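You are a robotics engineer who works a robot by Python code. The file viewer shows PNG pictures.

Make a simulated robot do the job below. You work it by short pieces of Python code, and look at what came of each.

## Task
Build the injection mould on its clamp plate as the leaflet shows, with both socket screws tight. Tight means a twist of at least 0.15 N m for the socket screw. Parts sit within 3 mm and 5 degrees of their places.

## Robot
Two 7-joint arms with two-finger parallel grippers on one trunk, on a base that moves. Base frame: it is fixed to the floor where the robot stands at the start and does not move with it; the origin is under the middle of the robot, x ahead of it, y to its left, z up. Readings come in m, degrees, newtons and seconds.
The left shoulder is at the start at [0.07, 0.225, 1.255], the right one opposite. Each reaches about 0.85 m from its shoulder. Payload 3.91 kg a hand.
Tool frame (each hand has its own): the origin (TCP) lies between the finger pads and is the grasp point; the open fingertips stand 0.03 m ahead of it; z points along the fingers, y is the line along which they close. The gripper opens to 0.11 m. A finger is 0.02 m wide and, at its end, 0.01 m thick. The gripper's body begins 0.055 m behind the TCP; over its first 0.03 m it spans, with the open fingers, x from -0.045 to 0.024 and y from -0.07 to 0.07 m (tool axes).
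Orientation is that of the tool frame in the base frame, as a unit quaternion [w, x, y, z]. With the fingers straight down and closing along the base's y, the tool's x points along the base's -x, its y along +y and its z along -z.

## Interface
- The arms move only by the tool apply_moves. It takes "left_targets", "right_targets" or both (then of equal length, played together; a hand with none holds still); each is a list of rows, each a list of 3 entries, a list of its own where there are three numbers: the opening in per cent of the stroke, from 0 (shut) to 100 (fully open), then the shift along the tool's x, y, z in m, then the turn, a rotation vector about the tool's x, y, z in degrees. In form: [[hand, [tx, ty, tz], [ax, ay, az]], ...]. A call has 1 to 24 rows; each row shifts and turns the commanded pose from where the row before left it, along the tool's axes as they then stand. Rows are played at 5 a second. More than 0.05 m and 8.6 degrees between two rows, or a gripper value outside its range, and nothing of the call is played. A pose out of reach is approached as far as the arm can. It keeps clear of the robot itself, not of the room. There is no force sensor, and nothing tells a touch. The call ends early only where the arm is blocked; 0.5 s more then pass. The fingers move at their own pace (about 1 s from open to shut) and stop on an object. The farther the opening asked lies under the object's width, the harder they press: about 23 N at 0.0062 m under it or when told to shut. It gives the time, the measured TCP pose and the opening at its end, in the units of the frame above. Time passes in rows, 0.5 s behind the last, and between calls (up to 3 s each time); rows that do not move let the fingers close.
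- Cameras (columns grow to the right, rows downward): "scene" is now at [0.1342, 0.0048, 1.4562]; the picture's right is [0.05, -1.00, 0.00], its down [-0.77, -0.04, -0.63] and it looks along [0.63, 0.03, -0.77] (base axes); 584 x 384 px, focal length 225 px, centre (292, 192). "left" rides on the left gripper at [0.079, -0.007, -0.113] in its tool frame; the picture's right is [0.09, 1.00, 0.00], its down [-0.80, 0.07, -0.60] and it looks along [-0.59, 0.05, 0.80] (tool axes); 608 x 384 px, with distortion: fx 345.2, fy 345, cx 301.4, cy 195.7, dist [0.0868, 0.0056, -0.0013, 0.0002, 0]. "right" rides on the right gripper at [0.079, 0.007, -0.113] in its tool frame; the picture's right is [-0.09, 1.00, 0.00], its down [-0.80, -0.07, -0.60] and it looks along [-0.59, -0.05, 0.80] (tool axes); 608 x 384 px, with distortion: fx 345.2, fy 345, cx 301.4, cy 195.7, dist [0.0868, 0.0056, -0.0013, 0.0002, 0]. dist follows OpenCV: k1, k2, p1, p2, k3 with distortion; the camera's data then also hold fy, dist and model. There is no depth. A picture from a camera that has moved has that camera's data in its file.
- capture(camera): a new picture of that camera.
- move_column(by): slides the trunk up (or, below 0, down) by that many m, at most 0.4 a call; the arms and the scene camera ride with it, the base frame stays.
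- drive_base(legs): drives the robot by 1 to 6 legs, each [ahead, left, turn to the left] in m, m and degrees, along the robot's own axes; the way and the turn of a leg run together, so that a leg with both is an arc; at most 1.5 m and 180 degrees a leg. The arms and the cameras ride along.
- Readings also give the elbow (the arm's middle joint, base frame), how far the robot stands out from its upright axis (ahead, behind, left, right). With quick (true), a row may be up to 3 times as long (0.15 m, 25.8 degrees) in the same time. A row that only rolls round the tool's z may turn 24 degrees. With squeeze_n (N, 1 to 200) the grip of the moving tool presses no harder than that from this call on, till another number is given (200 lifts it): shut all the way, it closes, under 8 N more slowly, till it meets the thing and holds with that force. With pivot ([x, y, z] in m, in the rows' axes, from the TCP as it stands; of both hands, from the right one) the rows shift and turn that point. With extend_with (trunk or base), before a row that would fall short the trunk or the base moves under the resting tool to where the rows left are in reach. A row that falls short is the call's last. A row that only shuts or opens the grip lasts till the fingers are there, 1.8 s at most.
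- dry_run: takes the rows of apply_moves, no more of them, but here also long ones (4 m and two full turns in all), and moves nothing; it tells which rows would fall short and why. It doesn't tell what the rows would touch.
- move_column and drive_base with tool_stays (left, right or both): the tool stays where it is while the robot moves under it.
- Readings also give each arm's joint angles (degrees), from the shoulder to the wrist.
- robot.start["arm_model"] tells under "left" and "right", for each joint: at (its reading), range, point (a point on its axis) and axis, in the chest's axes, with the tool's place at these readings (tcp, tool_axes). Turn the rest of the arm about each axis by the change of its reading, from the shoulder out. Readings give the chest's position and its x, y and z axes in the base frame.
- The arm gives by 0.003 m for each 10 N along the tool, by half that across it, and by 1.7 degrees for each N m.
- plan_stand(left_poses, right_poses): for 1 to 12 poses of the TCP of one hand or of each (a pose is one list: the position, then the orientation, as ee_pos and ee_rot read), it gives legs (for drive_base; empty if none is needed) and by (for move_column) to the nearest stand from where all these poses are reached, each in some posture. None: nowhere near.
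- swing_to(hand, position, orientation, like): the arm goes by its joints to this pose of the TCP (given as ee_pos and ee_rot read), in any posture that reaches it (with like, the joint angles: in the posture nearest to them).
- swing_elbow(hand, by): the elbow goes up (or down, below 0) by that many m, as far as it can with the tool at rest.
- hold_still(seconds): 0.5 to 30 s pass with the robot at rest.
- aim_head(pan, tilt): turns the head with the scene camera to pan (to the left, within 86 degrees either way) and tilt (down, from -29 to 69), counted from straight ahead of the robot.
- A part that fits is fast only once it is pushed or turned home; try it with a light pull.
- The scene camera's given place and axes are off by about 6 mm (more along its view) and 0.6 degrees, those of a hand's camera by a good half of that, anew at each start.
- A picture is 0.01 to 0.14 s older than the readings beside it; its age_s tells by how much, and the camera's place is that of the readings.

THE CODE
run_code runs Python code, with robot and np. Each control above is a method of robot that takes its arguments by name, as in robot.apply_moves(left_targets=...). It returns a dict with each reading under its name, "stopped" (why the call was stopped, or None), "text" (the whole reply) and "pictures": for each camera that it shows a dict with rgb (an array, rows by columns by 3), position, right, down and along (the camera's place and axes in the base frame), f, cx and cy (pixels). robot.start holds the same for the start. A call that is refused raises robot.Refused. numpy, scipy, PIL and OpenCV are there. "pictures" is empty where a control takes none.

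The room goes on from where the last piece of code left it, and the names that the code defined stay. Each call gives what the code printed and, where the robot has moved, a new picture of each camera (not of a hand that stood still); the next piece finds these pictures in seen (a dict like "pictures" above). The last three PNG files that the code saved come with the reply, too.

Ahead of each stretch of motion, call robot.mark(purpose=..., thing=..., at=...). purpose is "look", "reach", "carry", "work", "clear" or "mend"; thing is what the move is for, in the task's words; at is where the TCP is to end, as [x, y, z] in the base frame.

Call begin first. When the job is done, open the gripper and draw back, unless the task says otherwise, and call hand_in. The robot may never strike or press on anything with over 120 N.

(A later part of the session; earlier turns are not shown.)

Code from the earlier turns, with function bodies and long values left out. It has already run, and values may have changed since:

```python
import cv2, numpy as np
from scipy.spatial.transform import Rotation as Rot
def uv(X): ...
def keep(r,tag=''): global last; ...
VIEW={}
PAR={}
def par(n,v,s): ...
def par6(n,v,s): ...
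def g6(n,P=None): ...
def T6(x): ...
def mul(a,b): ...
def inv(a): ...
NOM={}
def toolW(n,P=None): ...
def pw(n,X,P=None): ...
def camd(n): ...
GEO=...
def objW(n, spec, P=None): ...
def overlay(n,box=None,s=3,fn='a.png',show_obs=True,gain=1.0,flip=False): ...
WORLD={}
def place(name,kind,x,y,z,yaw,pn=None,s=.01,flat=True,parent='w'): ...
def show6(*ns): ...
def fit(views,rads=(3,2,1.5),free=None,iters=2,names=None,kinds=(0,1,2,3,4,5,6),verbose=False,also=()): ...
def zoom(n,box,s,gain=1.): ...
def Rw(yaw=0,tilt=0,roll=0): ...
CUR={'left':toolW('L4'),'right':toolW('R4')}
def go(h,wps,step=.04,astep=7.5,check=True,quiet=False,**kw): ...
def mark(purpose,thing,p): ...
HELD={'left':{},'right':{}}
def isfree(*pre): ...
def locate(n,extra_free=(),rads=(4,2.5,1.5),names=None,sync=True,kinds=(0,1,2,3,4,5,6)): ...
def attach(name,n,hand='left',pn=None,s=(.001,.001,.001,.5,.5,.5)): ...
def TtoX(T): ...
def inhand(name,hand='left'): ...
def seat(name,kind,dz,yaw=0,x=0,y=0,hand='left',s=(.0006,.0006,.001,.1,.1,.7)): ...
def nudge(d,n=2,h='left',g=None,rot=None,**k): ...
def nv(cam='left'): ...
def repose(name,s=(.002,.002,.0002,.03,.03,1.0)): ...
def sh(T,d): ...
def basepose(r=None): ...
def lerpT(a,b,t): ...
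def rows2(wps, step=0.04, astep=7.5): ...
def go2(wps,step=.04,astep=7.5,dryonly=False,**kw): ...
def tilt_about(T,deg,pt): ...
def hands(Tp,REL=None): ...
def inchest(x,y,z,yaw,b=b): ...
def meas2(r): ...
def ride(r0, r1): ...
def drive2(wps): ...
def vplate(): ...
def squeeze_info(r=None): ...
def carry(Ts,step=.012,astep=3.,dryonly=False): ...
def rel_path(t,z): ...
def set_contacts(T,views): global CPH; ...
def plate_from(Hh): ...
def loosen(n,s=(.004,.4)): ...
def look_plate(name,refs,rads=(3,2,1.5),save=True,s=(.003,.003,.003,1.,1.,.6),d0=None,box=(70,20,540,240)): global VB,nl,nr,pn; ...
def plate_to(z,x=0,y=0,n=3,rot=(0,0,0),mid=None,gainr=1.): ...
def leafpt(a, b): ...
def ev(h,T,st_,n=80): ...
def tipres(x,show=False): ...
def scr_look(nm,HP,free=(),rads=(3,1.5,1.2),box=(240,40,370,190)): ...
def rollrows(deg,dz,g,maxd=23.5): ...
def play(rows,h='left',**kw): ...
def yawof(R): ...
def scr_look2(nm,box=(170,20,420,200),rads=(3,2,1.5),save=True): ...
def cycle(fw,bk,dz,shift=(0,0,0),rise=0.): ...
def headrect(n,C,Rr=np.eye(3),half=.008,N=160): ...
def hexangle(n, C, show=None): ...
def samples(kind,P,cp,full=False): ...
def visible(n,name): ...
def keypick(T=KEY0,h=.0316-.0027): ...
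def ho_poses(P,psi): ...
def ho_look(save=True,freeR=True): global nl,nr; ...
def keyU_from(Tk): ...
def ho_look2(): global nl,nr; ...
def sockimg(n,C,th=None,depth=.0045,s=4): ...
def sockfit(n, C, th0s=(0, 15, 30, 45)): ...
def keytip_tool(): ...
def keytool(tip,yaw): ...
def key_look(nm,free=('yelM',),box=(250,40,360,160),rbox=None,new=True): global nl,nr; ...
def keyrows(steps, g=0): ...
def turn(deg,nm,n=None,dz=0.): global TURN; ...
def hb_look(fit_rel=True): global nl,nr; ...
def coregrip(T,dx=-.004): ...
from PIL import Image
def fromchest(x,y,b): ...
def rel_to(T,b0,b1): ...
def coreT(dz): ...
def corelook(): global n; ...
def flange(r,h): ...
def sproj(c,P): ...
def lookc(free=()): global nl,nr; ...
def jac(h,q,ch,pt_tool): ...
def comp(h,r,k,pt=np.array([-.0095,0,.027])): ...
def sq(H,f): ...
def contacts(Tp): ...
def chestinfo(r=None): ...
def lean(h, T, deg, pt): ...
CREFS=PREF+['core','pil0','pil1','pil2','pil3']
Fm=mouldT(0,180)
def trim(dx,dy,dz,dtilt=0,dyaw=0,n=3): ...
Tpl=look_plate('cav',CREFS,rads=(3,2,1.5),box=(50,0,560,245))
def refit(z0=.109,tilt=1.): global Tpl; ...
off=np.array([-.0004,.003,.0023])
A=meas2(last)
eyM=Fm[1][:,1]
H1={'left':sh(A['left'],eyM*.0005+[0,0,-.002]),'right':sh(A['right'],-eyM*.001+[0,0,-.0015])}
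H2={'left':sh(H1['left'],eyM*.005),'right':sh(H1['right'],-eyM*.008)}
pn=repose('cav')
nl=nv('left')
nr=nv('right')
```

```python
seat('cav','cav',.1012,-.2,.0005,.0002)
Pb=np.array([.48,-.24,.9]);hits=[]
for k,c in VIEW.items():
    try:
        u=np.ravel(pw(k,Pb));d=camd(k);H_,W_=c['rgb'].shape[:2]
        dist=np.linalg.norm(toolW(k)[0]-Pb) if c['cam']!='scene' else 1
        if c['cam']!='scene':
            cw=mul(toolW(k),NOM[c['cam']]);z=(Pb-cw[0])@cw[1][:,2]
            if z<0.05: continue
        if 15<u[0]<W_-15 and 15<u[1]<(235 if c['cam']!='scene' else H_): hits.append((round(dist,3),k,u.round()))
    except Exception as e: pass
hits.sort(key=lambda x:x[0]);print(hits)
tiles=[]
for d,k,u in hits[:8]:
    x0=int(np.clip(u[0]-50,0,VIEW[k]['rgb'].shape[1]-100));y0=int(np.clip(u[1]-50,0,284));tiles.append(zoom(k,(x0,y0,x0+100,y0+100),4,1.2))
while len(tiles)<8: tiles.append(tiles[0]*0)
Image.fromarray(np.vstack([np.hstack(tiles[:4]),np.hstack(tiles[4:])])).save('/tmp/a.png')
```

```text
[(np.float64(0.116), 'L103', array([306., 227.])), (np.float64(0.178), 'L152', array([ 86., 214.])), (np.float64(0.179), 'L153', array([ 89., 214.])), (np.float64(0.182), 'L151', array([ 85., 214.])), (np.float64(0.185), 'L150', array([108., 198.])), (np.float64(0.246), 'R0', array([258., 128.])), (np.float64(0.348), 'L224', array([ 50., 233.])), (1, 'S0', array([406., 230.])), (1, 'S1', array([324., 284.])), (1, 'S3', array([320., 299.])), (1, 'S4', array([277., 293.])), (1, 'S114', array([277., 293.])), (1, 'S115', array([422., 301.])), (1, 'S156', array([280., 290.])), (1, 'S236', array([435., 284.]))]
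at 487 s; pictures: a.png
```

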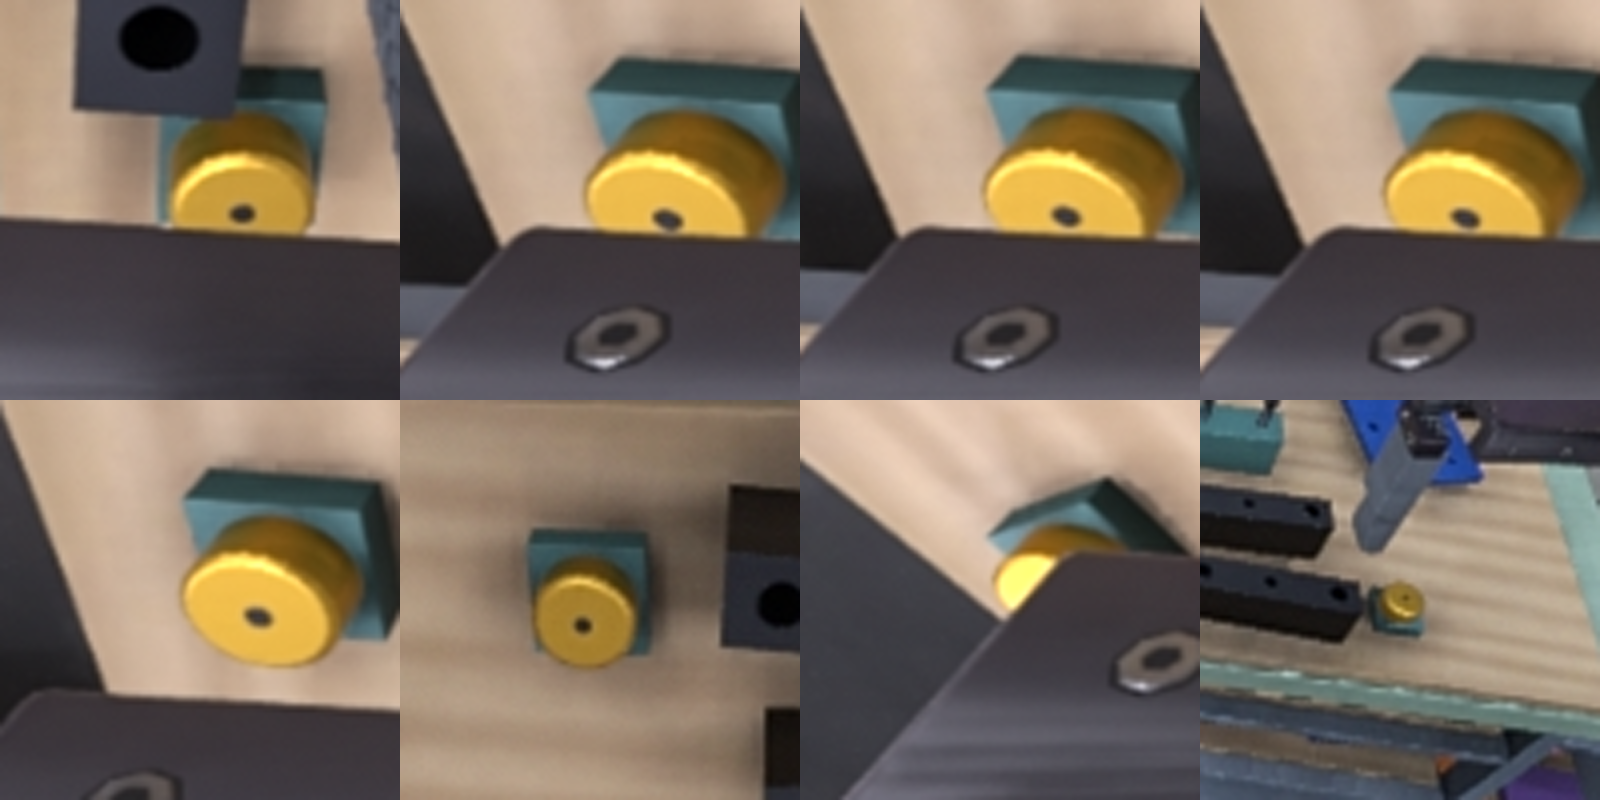

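```python
from scipy.optimize import least_squares
def org(k):
    u=[h for h in hits if h[1]==k][0][2];return int(np.clip(u[0]-50,0,VIEW[k]['rgb'].shape[1]-100)),int(np.clip(u[1]-50,0,284))
obs={'L103':(243,214),'L150':(258,617-400),'R0':(583-400,625-400),'L152':(668-400,219)}
obs={k:np.array(org(k))+(np.array(v)+.5)/4-.5 for k,v in obs.items()}
s_=least_squares(lambda X:np.concatenate([np.ravel(pw(k,X))-v for k,v in obs.items()]),Pb);print(s_.x,s_.fun.round(1))
for k,v,s in(('uR',.0135,.002),('uH',.012,.003),('uh',.002,.001),('ur',.0045,.001),('uL',.012,.003),('vL',.032,.004),('vW',.032,.004),('vT',.014,.004)): par(k,v,s)
GEO['bush']=lambda P:[('cyl',0,0,P['uR'],-P['uH'],-.001,3),('hole',0,0,P['uh'])]
GEO['bhold']=lambda P:[('box',P['vL'],P['vW'],P['vT'])]
place('bush','bush',*s_.x,0,s=.003);place('bhold','bhold',s_.x[0],s_.x[1],.885,0,s=.003)
VV=['L103','L150','R0','L152']
for k in VV: VIEW[k]['objs']=dict(VIEW[k]['objs'],bush=WORLD['bush'],bhold=WORLD['bhold'])
fit(['L150','R0','L152'],(4,2.5,1.5),isfree('bush0','bhold0','uR','uH','uh','vL','vW','vT'),names=['bush','bhold']);show6('bush0','bhold0');print({k:round(PAR[k],4) for k in('uR','uH','uh','vL','vW','vT')})
sn=nv('scene');u=np.ravel(pw(sn,g6('bush0')[:3]));print(u)
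t=[overlay(k,(org(k)[0],org(k)[1],org(k)[0]+100,org(k)[1]+100),5,fn=None,gain=1.2) for k in('L150','R0')]+[overlay(sn,(int(u[0])-25,int(u[1])-25,int(u[0])+25,int(u[1])+25),10,fn=None)]
Image.fromarray(np.hstack(t)).save('/tmp/a.png')
Image.fromarray(zoom(sn,(80,110,340,310),5,1.1)).save('/tmp/b.png')
```

```text
[ 0.4878 -0.2453  0.8973] [-0.1  0.   0.1 -0.1  0.   0.1 -0.1  0.1]
n 2016 med 0.188 step 0.031
bush0 [ 487.67 -245.46  897.23   -0.      0.      0.01] +- [0.08 0.09 0.14 0.03 0.03 5.  ]
bhold0 [ 487.51 -245.44  882.66   -0.     -0.     -0.56] +- [0.09 0.12 0.15 0.03 0.03 0.28]
{'uR': np.float64(0.0137), 'uH': np.float64(0.0141), 'uh': np.float64(0.0022), 'vL': np.float64(0.0317), 'vW': np.float64(0.0319), 'vT': np.float64(0.0112)}
[277.8797 278.7569]
at 487 s; pictures: a.png, b.png
```

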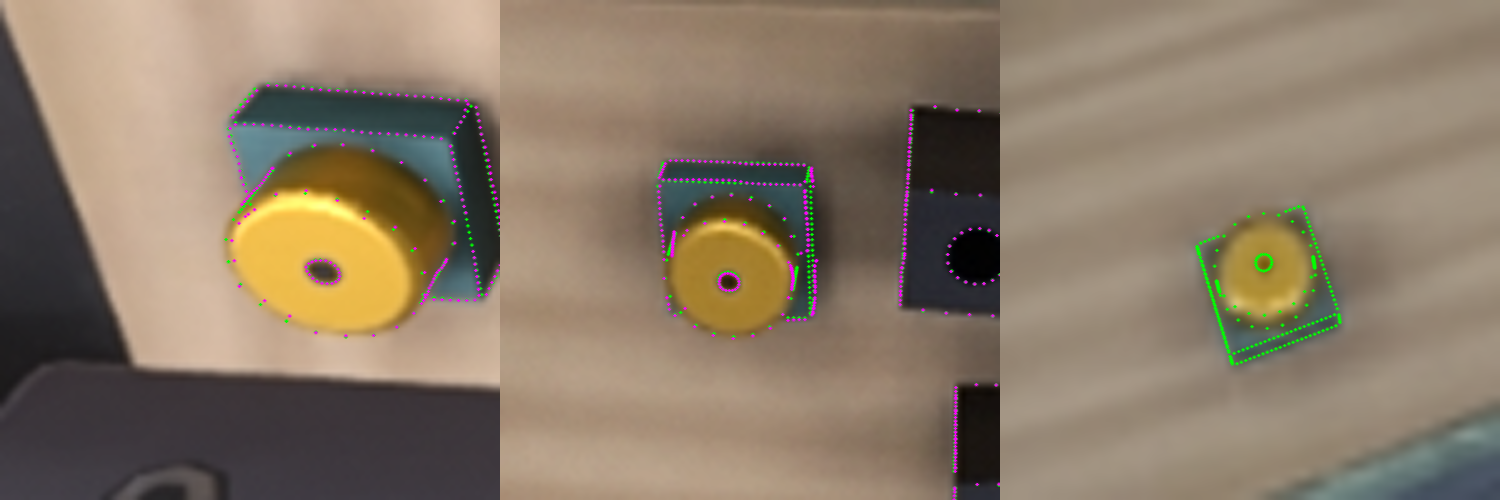

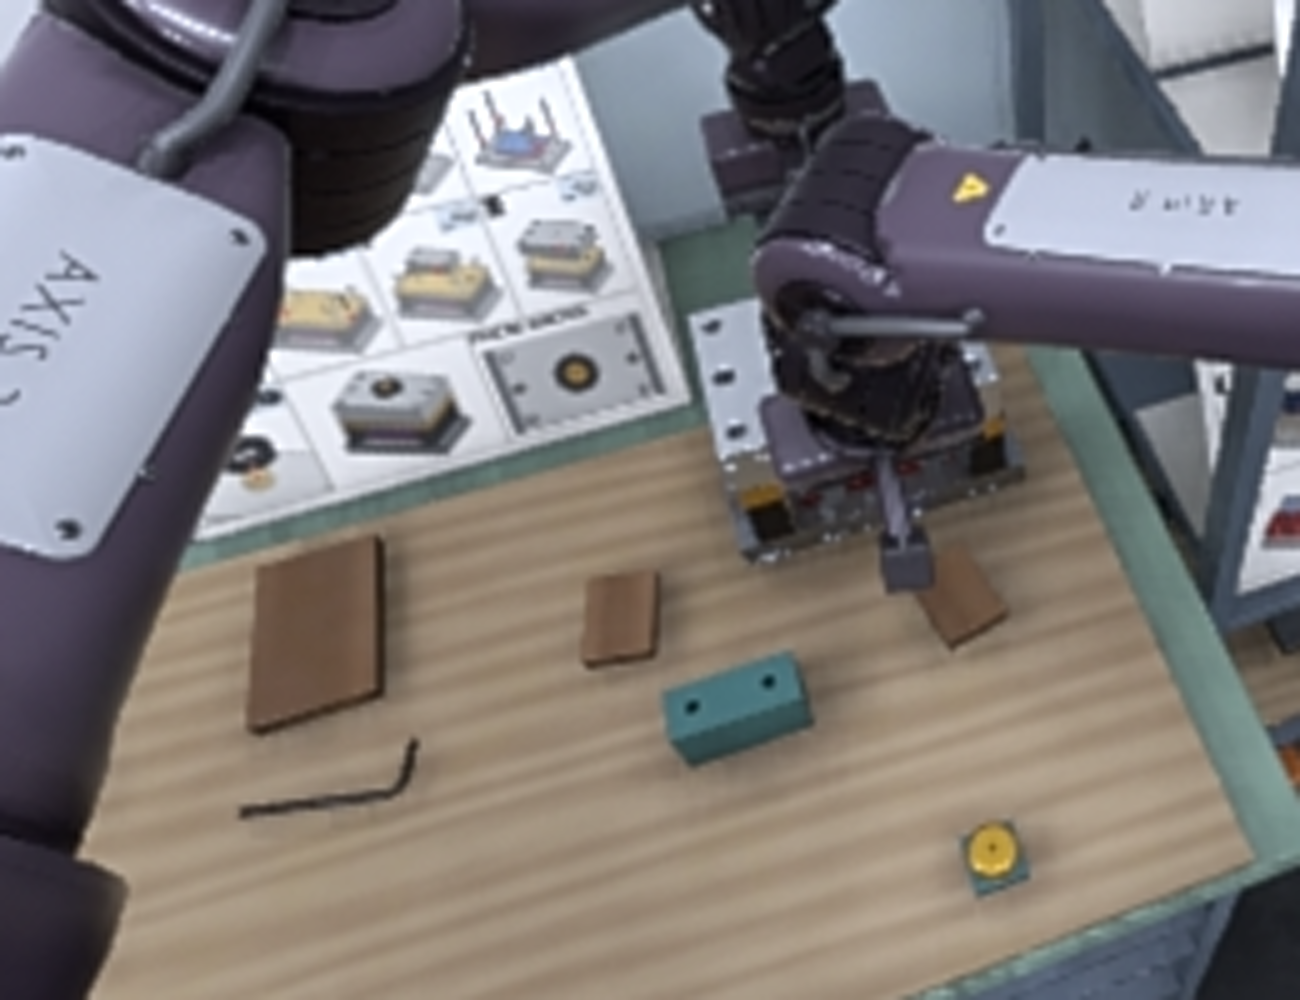

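```python
for k in(nl,nr): CUR[VIEW[k]['cam']]=toolW(k)
cb=uv(np.array(last['chest position']))[0];stn=(cb[0],cb[1],basepose()[2],cb[2])
BU=np.array(g6('bush0')[:3])
for yaw in(-110,-130,-150):
    print(yaw,ev('left',(BU+[0,0,.0196],Rw(yaw)),stn),'|',ev('left',(np.array([.7877,-.25,1.03]),Rw(yaw)),stn),'|',ev('left',(np.array([.553,.457,.905]),Rw(yaw)),stn))
for p_,yw,tl in(((.39,-.48,1.08),0,10),((.42,-.46,1.08),10,10),((.36,-.5,1.1),0,10)):
    print(p_,ev('right',(np.array(p_),Rw(yw,tl)),stn))
pL,RL=CUR['left'];pR,RR=CUR['right']
W1=[dict(left=(pL+[.001,0,.03],RL),right=(pR+[-.014,0,.025],RR),n=2),dict(left=(np.array([.80,-.255,1.085]),Rw(-168)),right=(np.array([.57,-.33,1.07]),Rw(3,15)))]
W2=[dict(left=(np.array([.60,-.248,1.05]),Rw(-148)),right=(np.array([.44,-.44,1.08]),Rw(3,11)),g={'left':42,'right':45}),dict(left=(BU+[0,0,.06],Rw(-140)),right=(np.array([.39,-.48,1.08]),Rw(0,10)))]
go2(W1+W2,dryonly=True)
```

```text
-110 m19 c0.21 q[92, 21, -128, 118, -55, -15, 101] elb[ 0.64 -0.06  1.34] | m14 c0.18 q[101, 30, -120, 74, -69, 16, 53] elb[ 0.64 -0.02  1.38] | m44 c0.50 q[6, 102, -103, 70, 8, 33, 10] elb[0.48 0.26 1.39]
-130 m20 c0.21 q[91, 22, -127, 118, -57, -15, 80] elb[ 0.64 -0.06  1.34] | m17 c0.18 q[103, 29, -124, 75, -66, 18, 34] elb[ 0.64 -0.02  1.39] | m44 c0.50 q[4, 102, -102, 69, 8, 32, -9] elb[0.48 0.26 1.39]
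-150 m21 c0.21 q[90, 23, -125, 118, -58, -16, 59] elb[ 0.64 -0.06  1.33] | m17 c0.18 q[103, 29, -124, 75, -66, 19, 15] elb[ 0.64 -0.02  1.39] | m44 c0.50 q[2, 102, -100, 69, 10, 32, -28] elb[0.48 0.26 1.38]
(0.39, -0.48, 1.08) m3 c0.24 q[99, 58, -100, 141, -79, -6, 143] elb[ 0.16 -0.7   1.37]
(0.42, -0.46, 1.08) m7 c0.21 q[115, 48, -117, 136, -66, -2, 137] elb[ 0.2  -0.68  1.42]
(0.36, -0.5, 1.1) none
16 every row is in reach
at 487 s; pictures: scene
```

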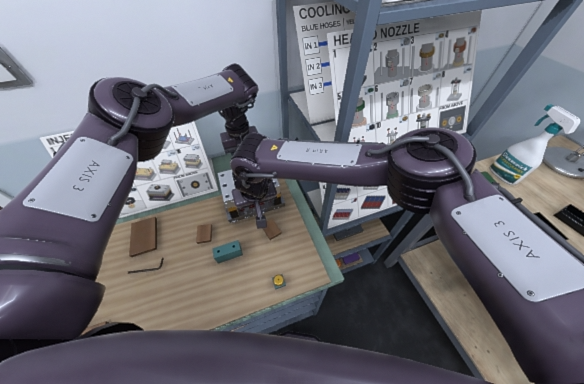

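```python
W2=[dict(left=(np.array([.60,-.248,1.05]),Rw(-148)),right=(np.array([.46,-.44,1.065]),Rw(5,3)),g={'left':42,'right':45}),dict(left=(BU+[0,0,.06],Rw(-140)),right=(np.array([.43,-.48,1.06]),Rw(5,0)))]
go2(W1+W2,dryonly=True)
mark('clear','cavity plate',W1[1]['left'][0])
r=go2(W1)
nl=nv('left');nr=nv('right')
for k in(nl,nr): loosen(k,(.003,.3))
MREF=['cav','yel','clamp','board','sp0','sp1','riserB','riserR','shold']
fit([nl,nr],(4,2.5,1.5),isfree('v'+nl,'v'+nr,'cavM'),names=MREF);show6('v'+nl,'v'+nr,'cavM')
Image.fromarray(np.vstack([overlay(k,(0,0,608,260),2,fn=None,gain=1.) for k in(nl,nr)])).save('/tmp/a.png')
```

```text
16 every row is in reach
t 488.3 stopped None
 left [ 0.7987 -0.252   1.084 ] grip 0.0497 q [107, 30, -119, 74, -74, 19, -7] elb [ 0.64 -0.01  1.41] read-exp [-1.26  2.97 -1.  ] [ 0.11 -0.68 -0.14]
 right [ 0.5765 -0.3298  1.0712] grip 0.0499 q [97, 12, -99, 104, -74, -8, 151] elb [ 0.36 -0.58  1.38] read-exp [6.45 0.21 1.2 ] [ 0.27  0.43 -0.29] chest [ 0.181 -0.172  1.343]
n 1112 med 0.234 step 0.028
vL282 [ 0.61 -0.22 -0.11 -0.02  0.09  0.1 ] +- [0.21 0.31 0.24 0.07 0.08 0.03]
vR283 [-1.08 -1.04 -0.16  0.13 -0.05  0.15] +- [0.23 0.21 0.21 0.05 0.06 0.04]
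cavM [  0.8   -0.5  100.73  -0.06   0.    -0.2 ] +- [0.2  0.12 0.21 0.09 0.07 0.05]
at 488 s; pictures: scene, right, left, a.png
```

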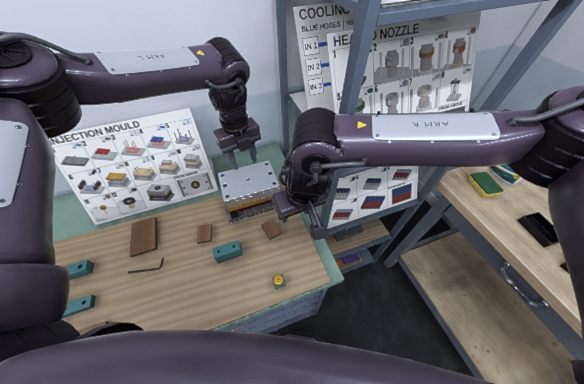

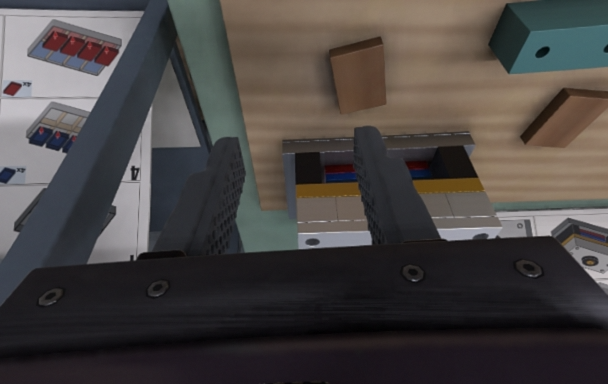

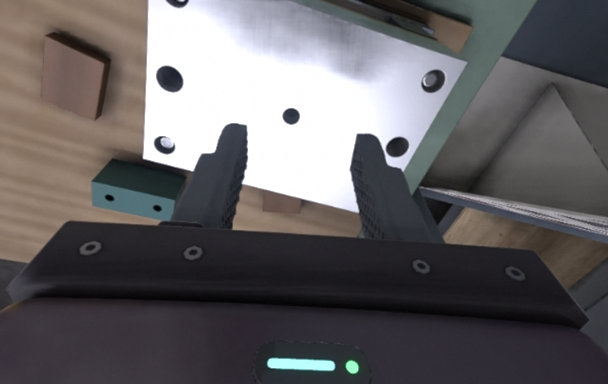

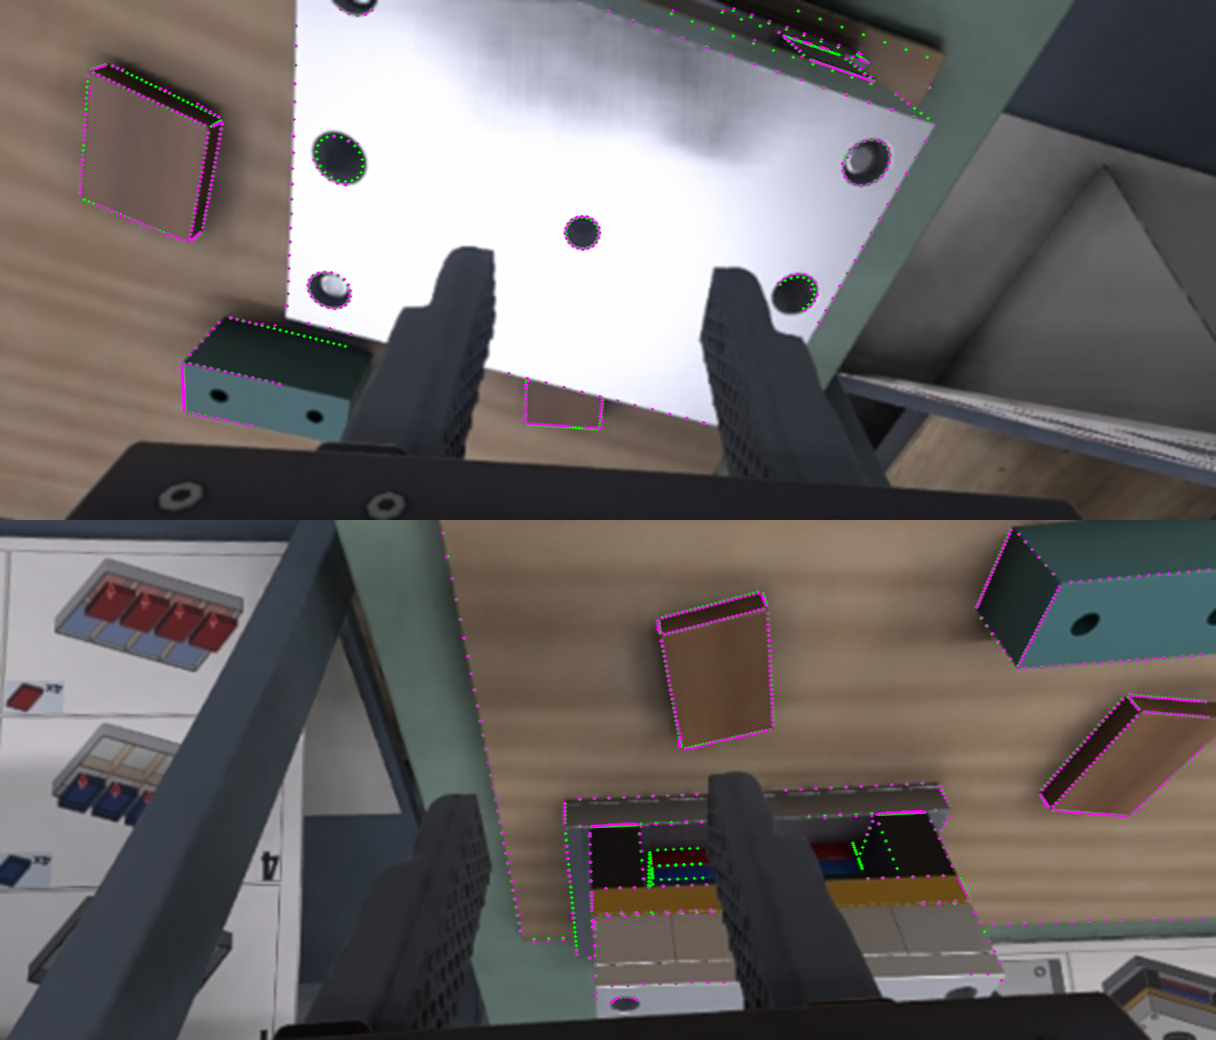

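```python
for k in(nl,nr): CUR[VIEW[k]['cam']]=toolW(k)
mark('reach','sprue bush',BU+[0,0,.0196])
r=go2(W2)
pn=repose('bush');pn2=repose('bhold')
n=nv('left');loosen(n,(.003,.3))
BREF=['bush','bhold','board','shold','riserB']
locate(n,(),names=BREF,rads=(5,3,1.5),sync=False);overlay(n,s=2,fn='/tmp/a.png')
```

```text
t 491.6 stopped None
 left [ 0.4895 -0.2454  0.9574] grip 0.0465 q [91, 27, -117, 123, -67, -14, 71] elb [ 0.64 -0.03  1.34] read-exp [1.85 0.08 0.17] [-0.04  0.11 -0.13]
 right [ 0.4262 -0.4782  1.0595] grip 0.0499 q [110, 42, -116, 127, -72, 4, 138] elb [ 0.23 -0.67  1.41] read-exp [-3.78  1.78 -0.5 ] [-0.11 -0.01  0.1 ] chest [ 0.179 -0.173  1.342]
n 195 med 0.241 step 0.08
vL284 [ 1.07 -0.2   0.66  0.15 -0.03  0.06] +- [0.34 0.2  0.51 0.16 0.23 0.22]
 vision-expected [2.78 0.46 0.79] [ 0.12  0.14 -0.08]
at 492 s; pictures: scene, right, left, a.png
```

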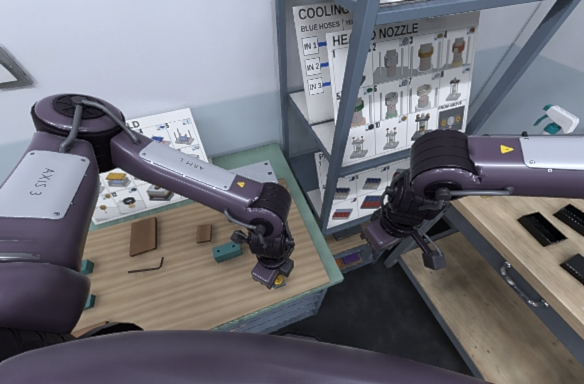

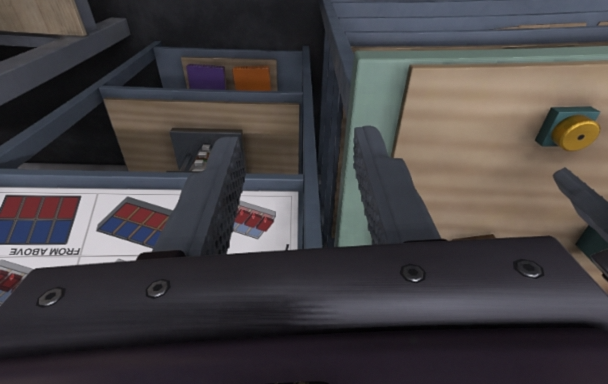

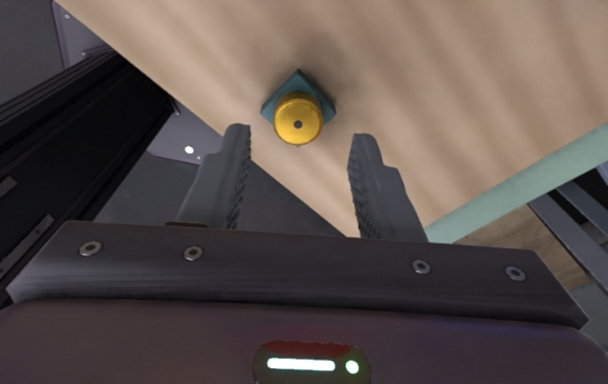

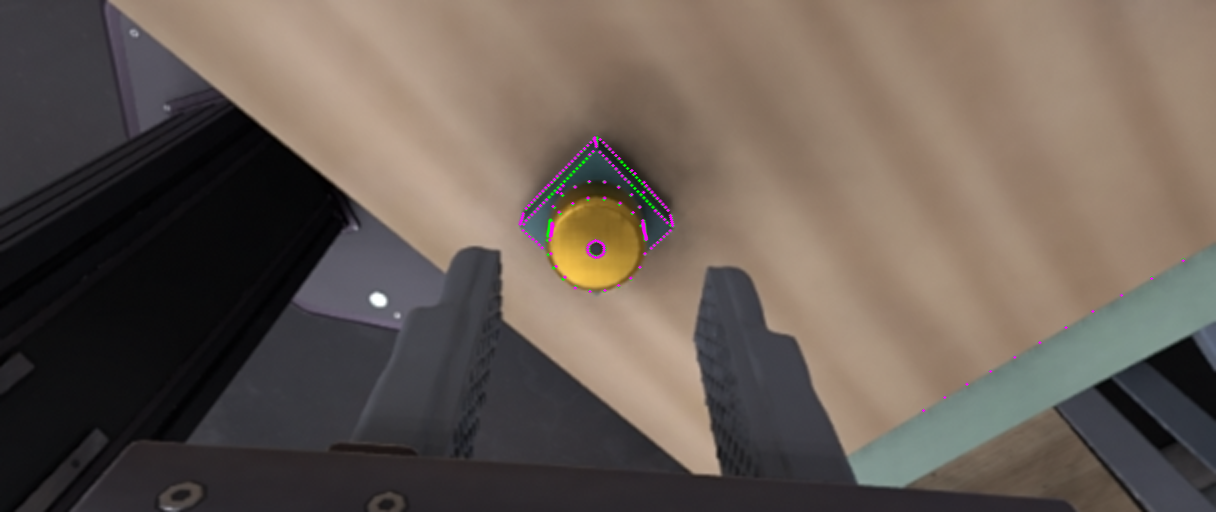

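```python
T=toolW(n);CUR['left']=(CUR['left'][0]+.75*(T[0]-CUR['left'][0]),T[1])
BG=(BU+[0,0,.0198],Rw(-140))
r=go('left',[(BG[0]+[0,0,.012],BG[1],{'n':2}),(BG[0],BG[1],{'n':2})])
n=nv('left');loosen(n,(.002,.2));locate(n,(),names=BREF,rads=(4,2.5,1.5),sync=False);overlay(n,(200,60,400,230),4,fn='/tmp/a.png')
print(mul(inv(toolW(n)),objW(n,WORLD['bush']))[0]*1e3)
```

```text
t 492.8 stopped None
 left [ 0.4841 -0.2447  0.9188] grip 0.0465 q [86, 25, -120, 118, -63, -19, 68] elb [ 0.64 -0.04  1.31] read-exp [-3.55  0.73  1.77] [ 0.09 -0.21 -0.13] chest [ 0.179 -0.173  1.342]
n 174 med 0.206 step 0.003
vL285 [ 0.13 -0.23 -0.56 -0.02 -0.01  0.01] +- [0.17 0.13 0.37 0.12 0.17 0.18]
 vision-expected [-3.16  0.47  0.63] [ 0.06 -0.26 -0.11]
[ 2.0385  2.341  20.4435]
at 493 s; pictures: scene, left, a.png
```

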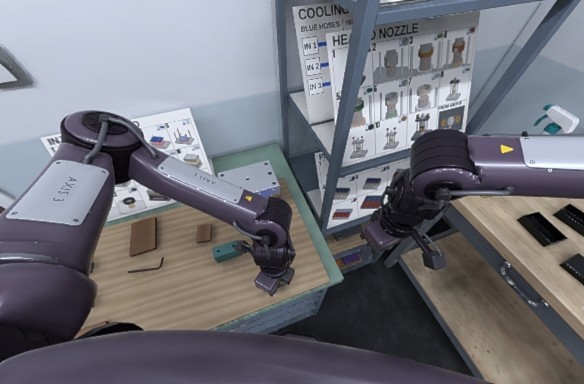

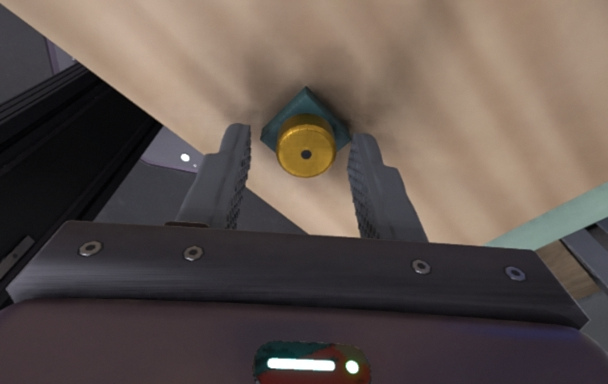

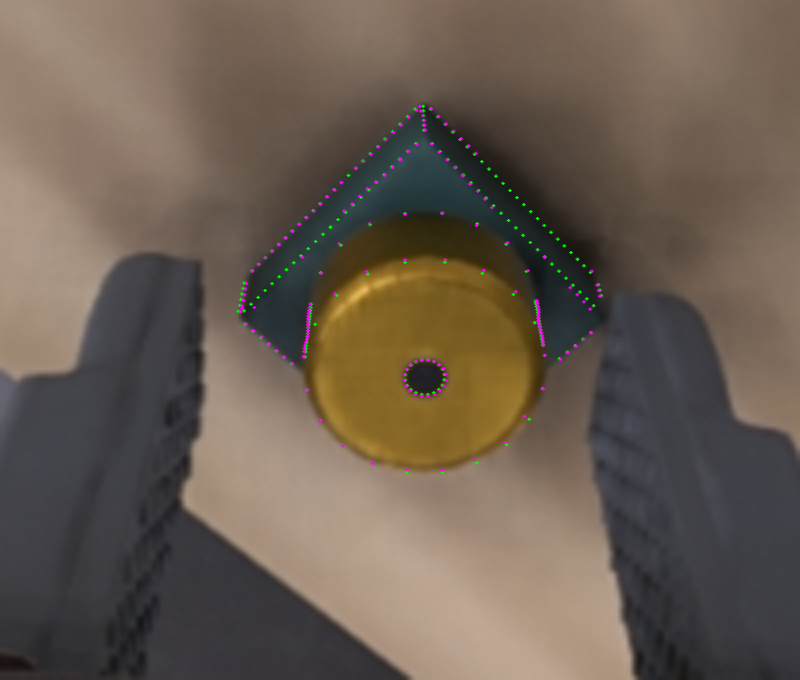

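```python
r=nudge([.0017,-.0003,-.0006],n=1,g=0,quiet=True) if False else go('left',[(CUR['left'][0]+[.0017,-.0003,-.0006],CUR['left'][1],{'n':1,'g':34}),(CUR['left'][0]+[.0017,-.0003,-.0006],CUR['left'][1],{'n':1,'g':0})])
pn=repose('bush',s=(.001,.001,.0003,1.,1.,1.))
n=nv('left');loosen(n,(.002,.2));locate(n,(pn,),names=BREF,rads=(4,2.5,1.5),sync=False);overlay(n,(200,60,400,230),4,fn='/tmp/a.png')
print(mul(inv(toolW(n)),objW(n,WORLD['bush']))[0]*1e3)
```

```text
t 493.9 stopped None
 left [ 0.4848 -0.2453  0.9162] grip 0.0266 q [86, 25, -120, 118, -63, -18, 68] elb [ 0.64 -0.04  1.31] read-exp [-4.59  0.49 -0.23] [ 0.09 -0.21 -0.13] chest [ 0.179 -0.173  1.342]
n 101 med 0.213 step 0.068
vL286 [ 1.4   0.12  0.87  0.05  0.03 -0.03] +- [0.27 0.21 0.71 0.18 0.19 0.19]
bush_285 [ 488.55 -246.02  897.18   -1.34   -0.84    0.01] +- [0.24 0.21 0.29 0.72 0.82 1.  ]
 vision-expected [-3.15  0.23  0.87] [ 0.12 -0.2  -0.12]
[ 1.3892  1.8563 20.1327]
at 494 s; pictures: scene, left, a.png
```

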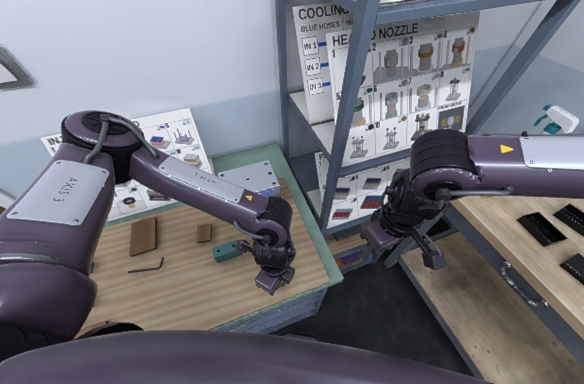

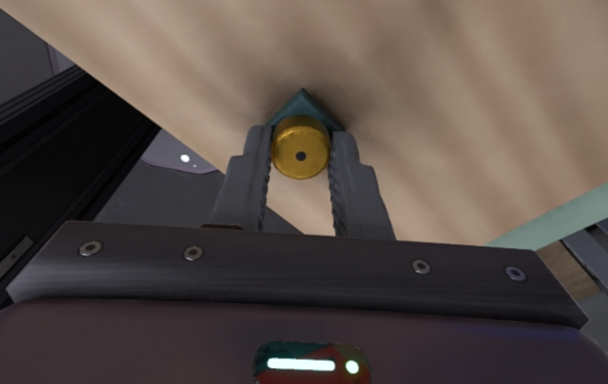

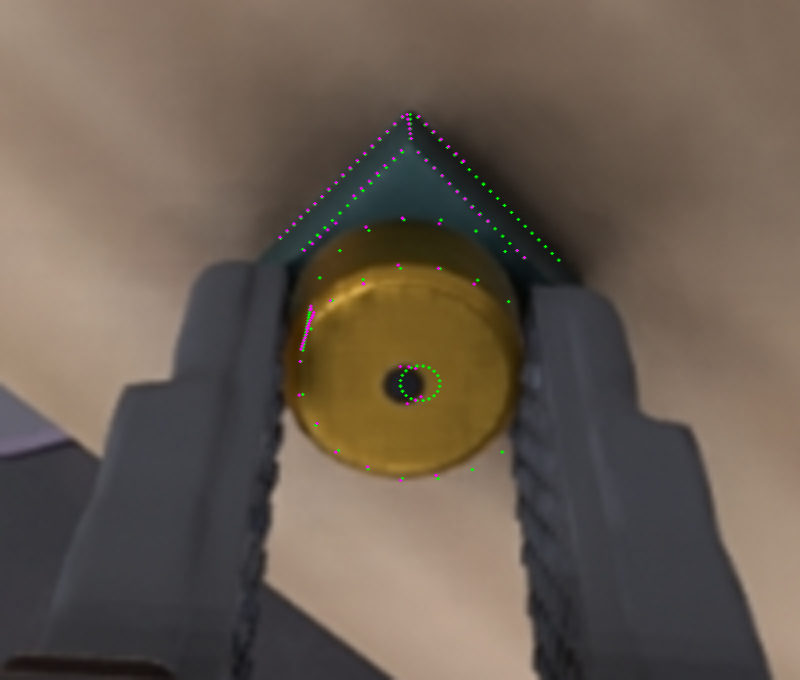

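```python
Tt=toolW(n);par6(pn,TtoX((Tt[0]+Tt[1]@np.array([.0014,0,.0201]),np.eye(3))),(.001,.001,.0005,.3,.3,1.))
attach('bush',n,s=(.001,.0005,.0006,.4,.4,.5));VIEW[n]['objs']['bush']=HELD['left']['bush']
fit([n],(3,2,1.5),isfree('bushH'),names=['bush']);show6('bushH')
CUR['left']=(CUR['left'][0]+.5*(Tt[0]-CUR['left'][0]),Tt[1])
def bushT(dz,yaw=-140):
    c=objW(n,WORLD['cav']);top=c[0]+np.array([0,0,dz]);R=Rw(yaw);return top-R@inhand('bush')[0],R
mark('carry','sprue bush',bushT(.0141)[0])
p,R=CUR['left']
r=go('left',[(p+[0,0,.014],R,{'n':3}),(p+[0,0,.045],R,{'n':1})])
n=nv('left');loosen(n,(.002,.2));pn2=repose('bhold');VIEW[n]['objs']['bhold']=WORLD['bhold'];locate(n,('bushH',pn2),names=BREF,rads=(4,2.5,1.5),sync=False)
m=nv('right')
u=np.ravel(pw(m,objW(n,HELD['left']['bush'])[0]));print(u)
Image.fromarray(np.hstack([overlay(n,(200,30,400,200),4,fn=None),zoom(m,(438,60,608,230),4,1.6)])).save('/tmp/a.png')
```

```text
n 104 med 0.18 step 0.004
bushH [ -1.42  -0.01 -19.65  -0.1   -0.23 140.12] +- [0.28 0.07 0.49 0.38 0.37 0.5 ]
t 495.1 stopped None
 left [ 0.4859 -0.244   0.9591] grip 0.0266 q [90, 28, -116, 124, -68, -14, 72] elb [ 0.64 -0.03  1.34] read-exp [-1.94  1.6  -2.77] [-0.03 -0.01 -0.01] chest [ 0.178 -0.173  1.341]
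n 178 med 0.128 step 0.002
vL287 [ 0.57 -0.37  0.29 -0.05  0.01 -0.01] +- [1.42 0.96 0.8  0.18 0.18 0.18]
bushH [ -1.29   0.03 -19.79  -0.11  -0.2  140.12] +- [0.27 0.07 0.47 0.38 0.36 0.5 ]
bhold_287 [ 486.93 -245.98  882.66   -0.     -0.     -0.5 ] +- [1.42 0.73 0.2  0.03 0.03 0.34]
 vision-expected [-1.22  1.68 -1.68] [-0.1  -0.01  0.  ]
[623.3246 163.8521]
at 495 s; pictures: scene, left, a.png
```

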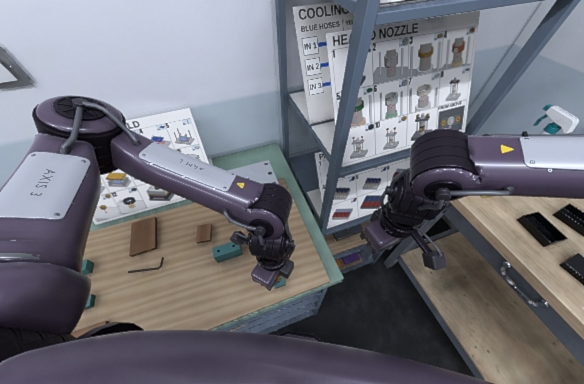

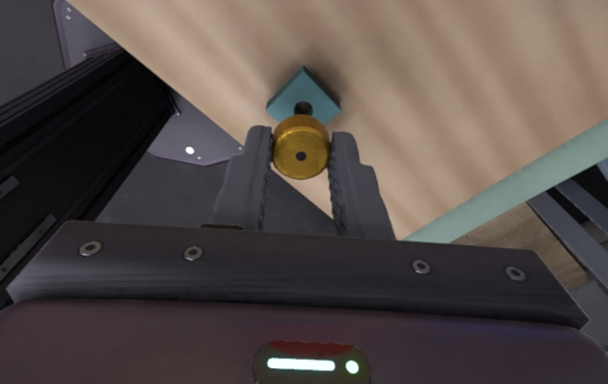

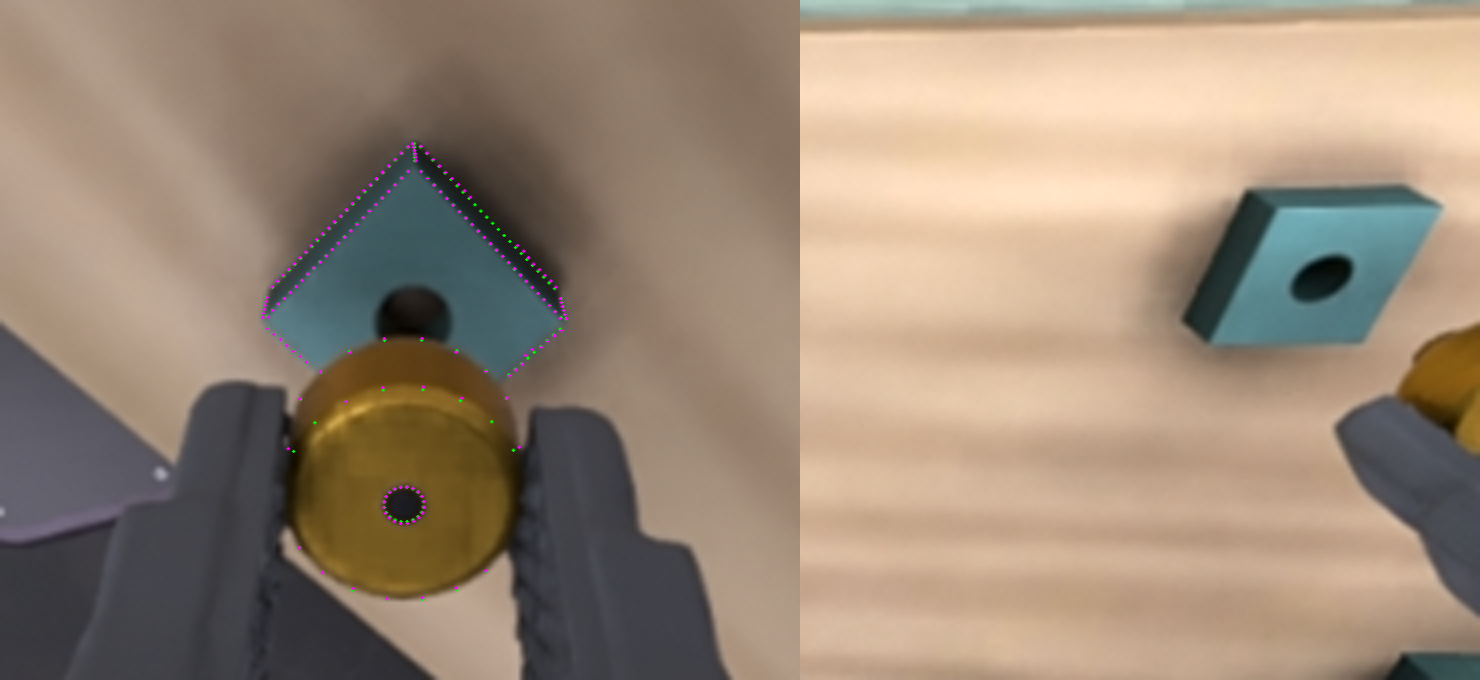

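```python
T=toolW(n);CUR['left']=(CUR['left'][0]+.5*(T[0]-CUR['left'][0]),T[1])
TB=bushT(.040)
r=go('left',[(np.array([.56,-.246,1.03]),TB[1]),(np.array([.68,-.248,1.068]),TB[1]),(TB[0]+[-.012,0,.01],TB[1]),(TB[0],TB[1],{'n':2})])
HREF=['cav','riserB','riserR','shold','board','bush']
def hlook(name='bush',free=()):
    global n
    n=nv('left');loosen(n,(.002,.2));locate(n,free,names=HREF+[name],rads=(4,2.5,1.5),sync=False)
    O=mul(inv(objW(n,WORLD['cav'])),objW(n,VIEW[n]['objs'][name]));print(name,'on cavity (mm)',(O[0]*1e3).round(2),'tilt',np.degrees(O[1][:2,2]).round(2))
    overlay(n,s=2,fn='/tmp/a.png');return O
O=hlook()
```

```text
t 498.7 stopped None
 left [ 0.7851 -0.2511  1.0523] grip 0.0266 q [106, 31, -121, 77, -70, 18, 24] elb [ 0.64 -0.01  1.4 ] read-exp [-2.1  -0.83 -0.83] [ 0.04 -0.11 -0.13] chest [ 0.181 -0.173  1.339]
n 261 med 0.315 step 0.172
vL289 [ 1.41  0.24  0.54 -0.04  0.03  0.14] +- [0.08 0.1  0.1  0.06 0.05 0.03]
 vision-expected [-0.49 -0.94 -0.48] [-0.03 -0.12 -0.02]
bush on cavity (mm) [-0.95  0.38 39.52] tilt [ 0.08 -0.19]
at 499 s; pictures: scene, left, a.png
```

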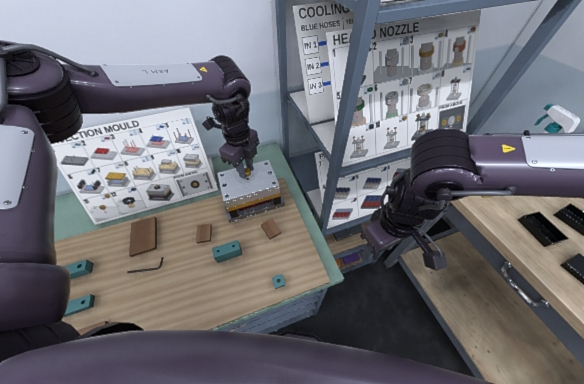

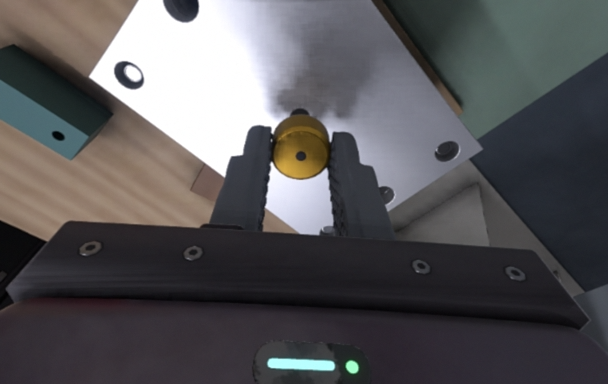

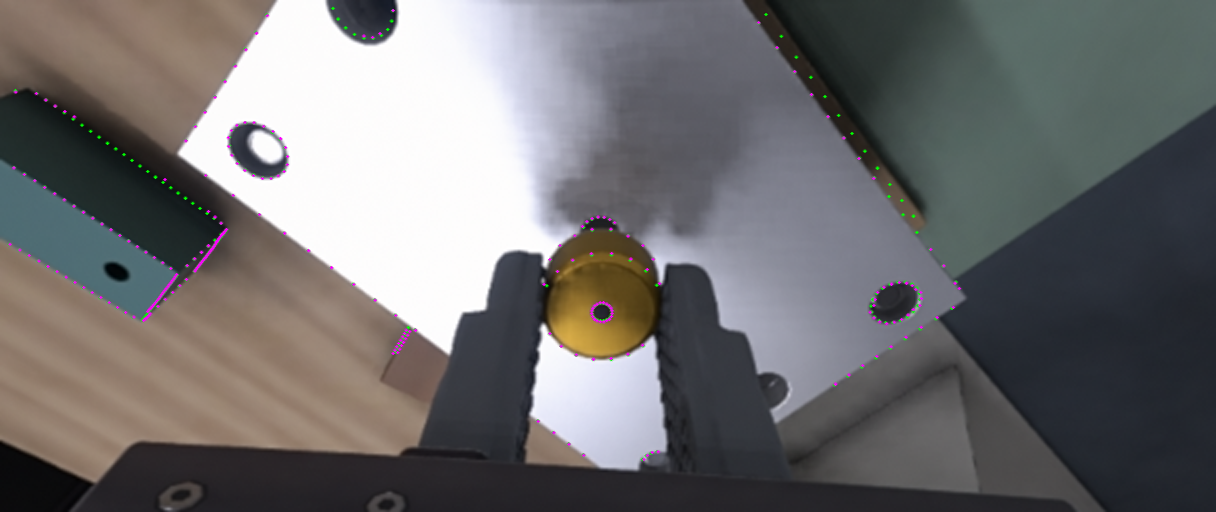

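```python
Rc=objW(n,WORLD['cav'])[1]
r=nudge(Rc@np.array([.0005,-.0002,-.011]),n=2,quiet=True)
O=hlook()
```

```text
n 230 med 0.292 step 0.134
vL290 [ 1.32  0.25 -0.77 -0.13  0.05  0.12] +- [0.08 0.09 0.1  0.06 0.05 0.03]
 vision-expected [ 0.36 -0.92  0.56] [-0.08 -0.06 -0.01]
bush on cavity (mm) [-0.44 -0.65 29.56] tilt [ 0.14 -0.25]
at 499 s; pictures: scene, left, a.png
```

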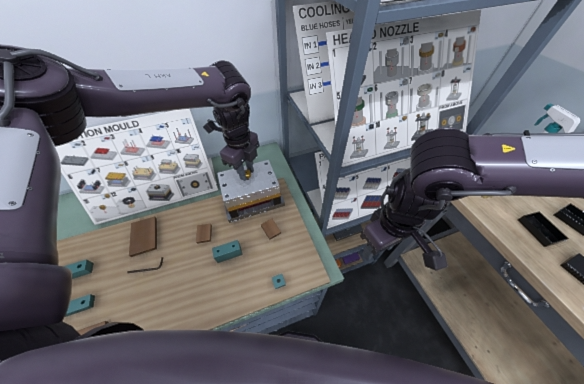

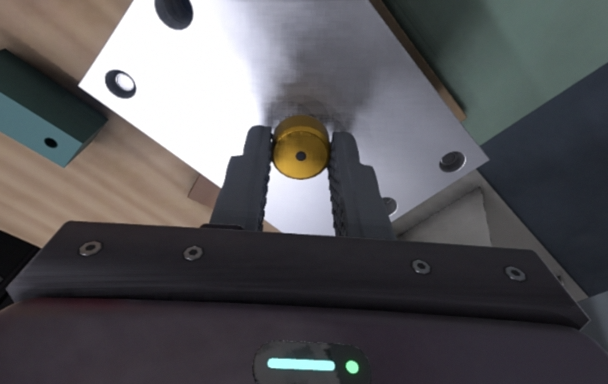

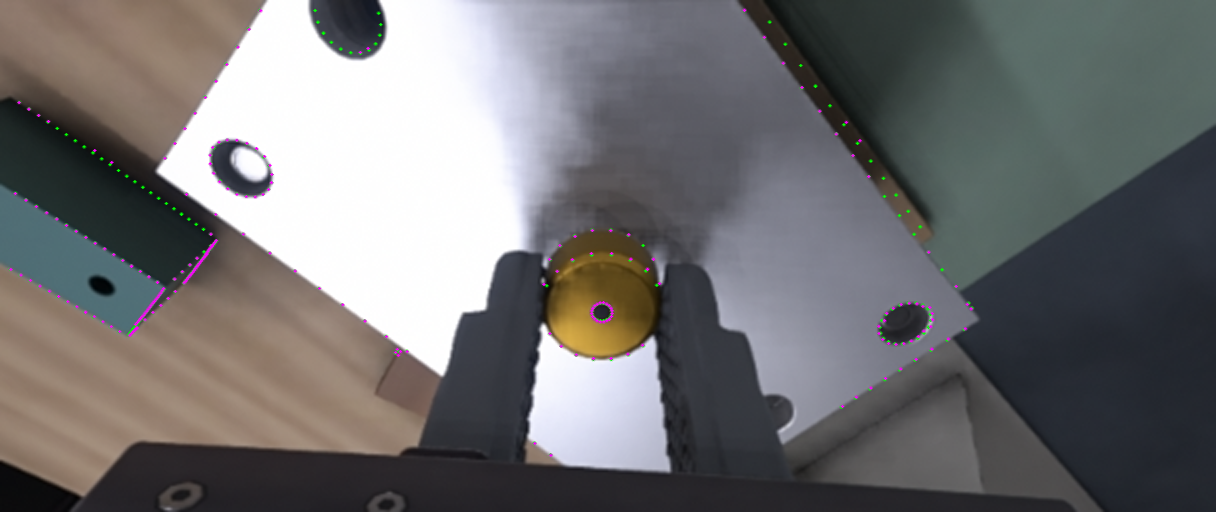

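```python
p,R=CUR['left'];d=Rc@np.array([.0003,.0004,0])
r=go('left',[(p+d+[0,0,-.002],R,{'n':1}),(p+d+[0,0,-.0095],R,{'n':3})]);chestinfo()
O=hlook(free=('bushH',))
```

```text
t 500.4 stopped None
 left [ 0.7874 -0.2493  1.0328] grip 0.0266 q [103, 31, -121, 76, -68, 16, 24] elb [ 0.64 -0.01  1.39] read-exp [0.4  0.22 0.17] [ 0.09 -0.21 -0.13] chest [ 0.181 -0.173  1.339]
chest [   9.72    0.88 1339.1 ] [-0.013  0.282  0.009]
n 218 med 0.269 step 0.128
vL291 [ 0.49 -0.79  0.2  -0.06 -0.02  0.14] +- [0.07 0.08 0.09 0.06 0.05 0.03]
bushH [ -1.41   0.   -19.79  -0.07  -0.24 140.12] +- [0.28 0.07 0.49 0.38 0.37 0.5 ]
 vision-expected [ 0.07 -0.64 -0.25] [ 0.01 -0.23  0.04]
bush on cavity (mm) [ 0.27 -0.08 19.25] tilt [ 0.1  -0.09]
at 500 s; pictures: scene, left, a.png
```

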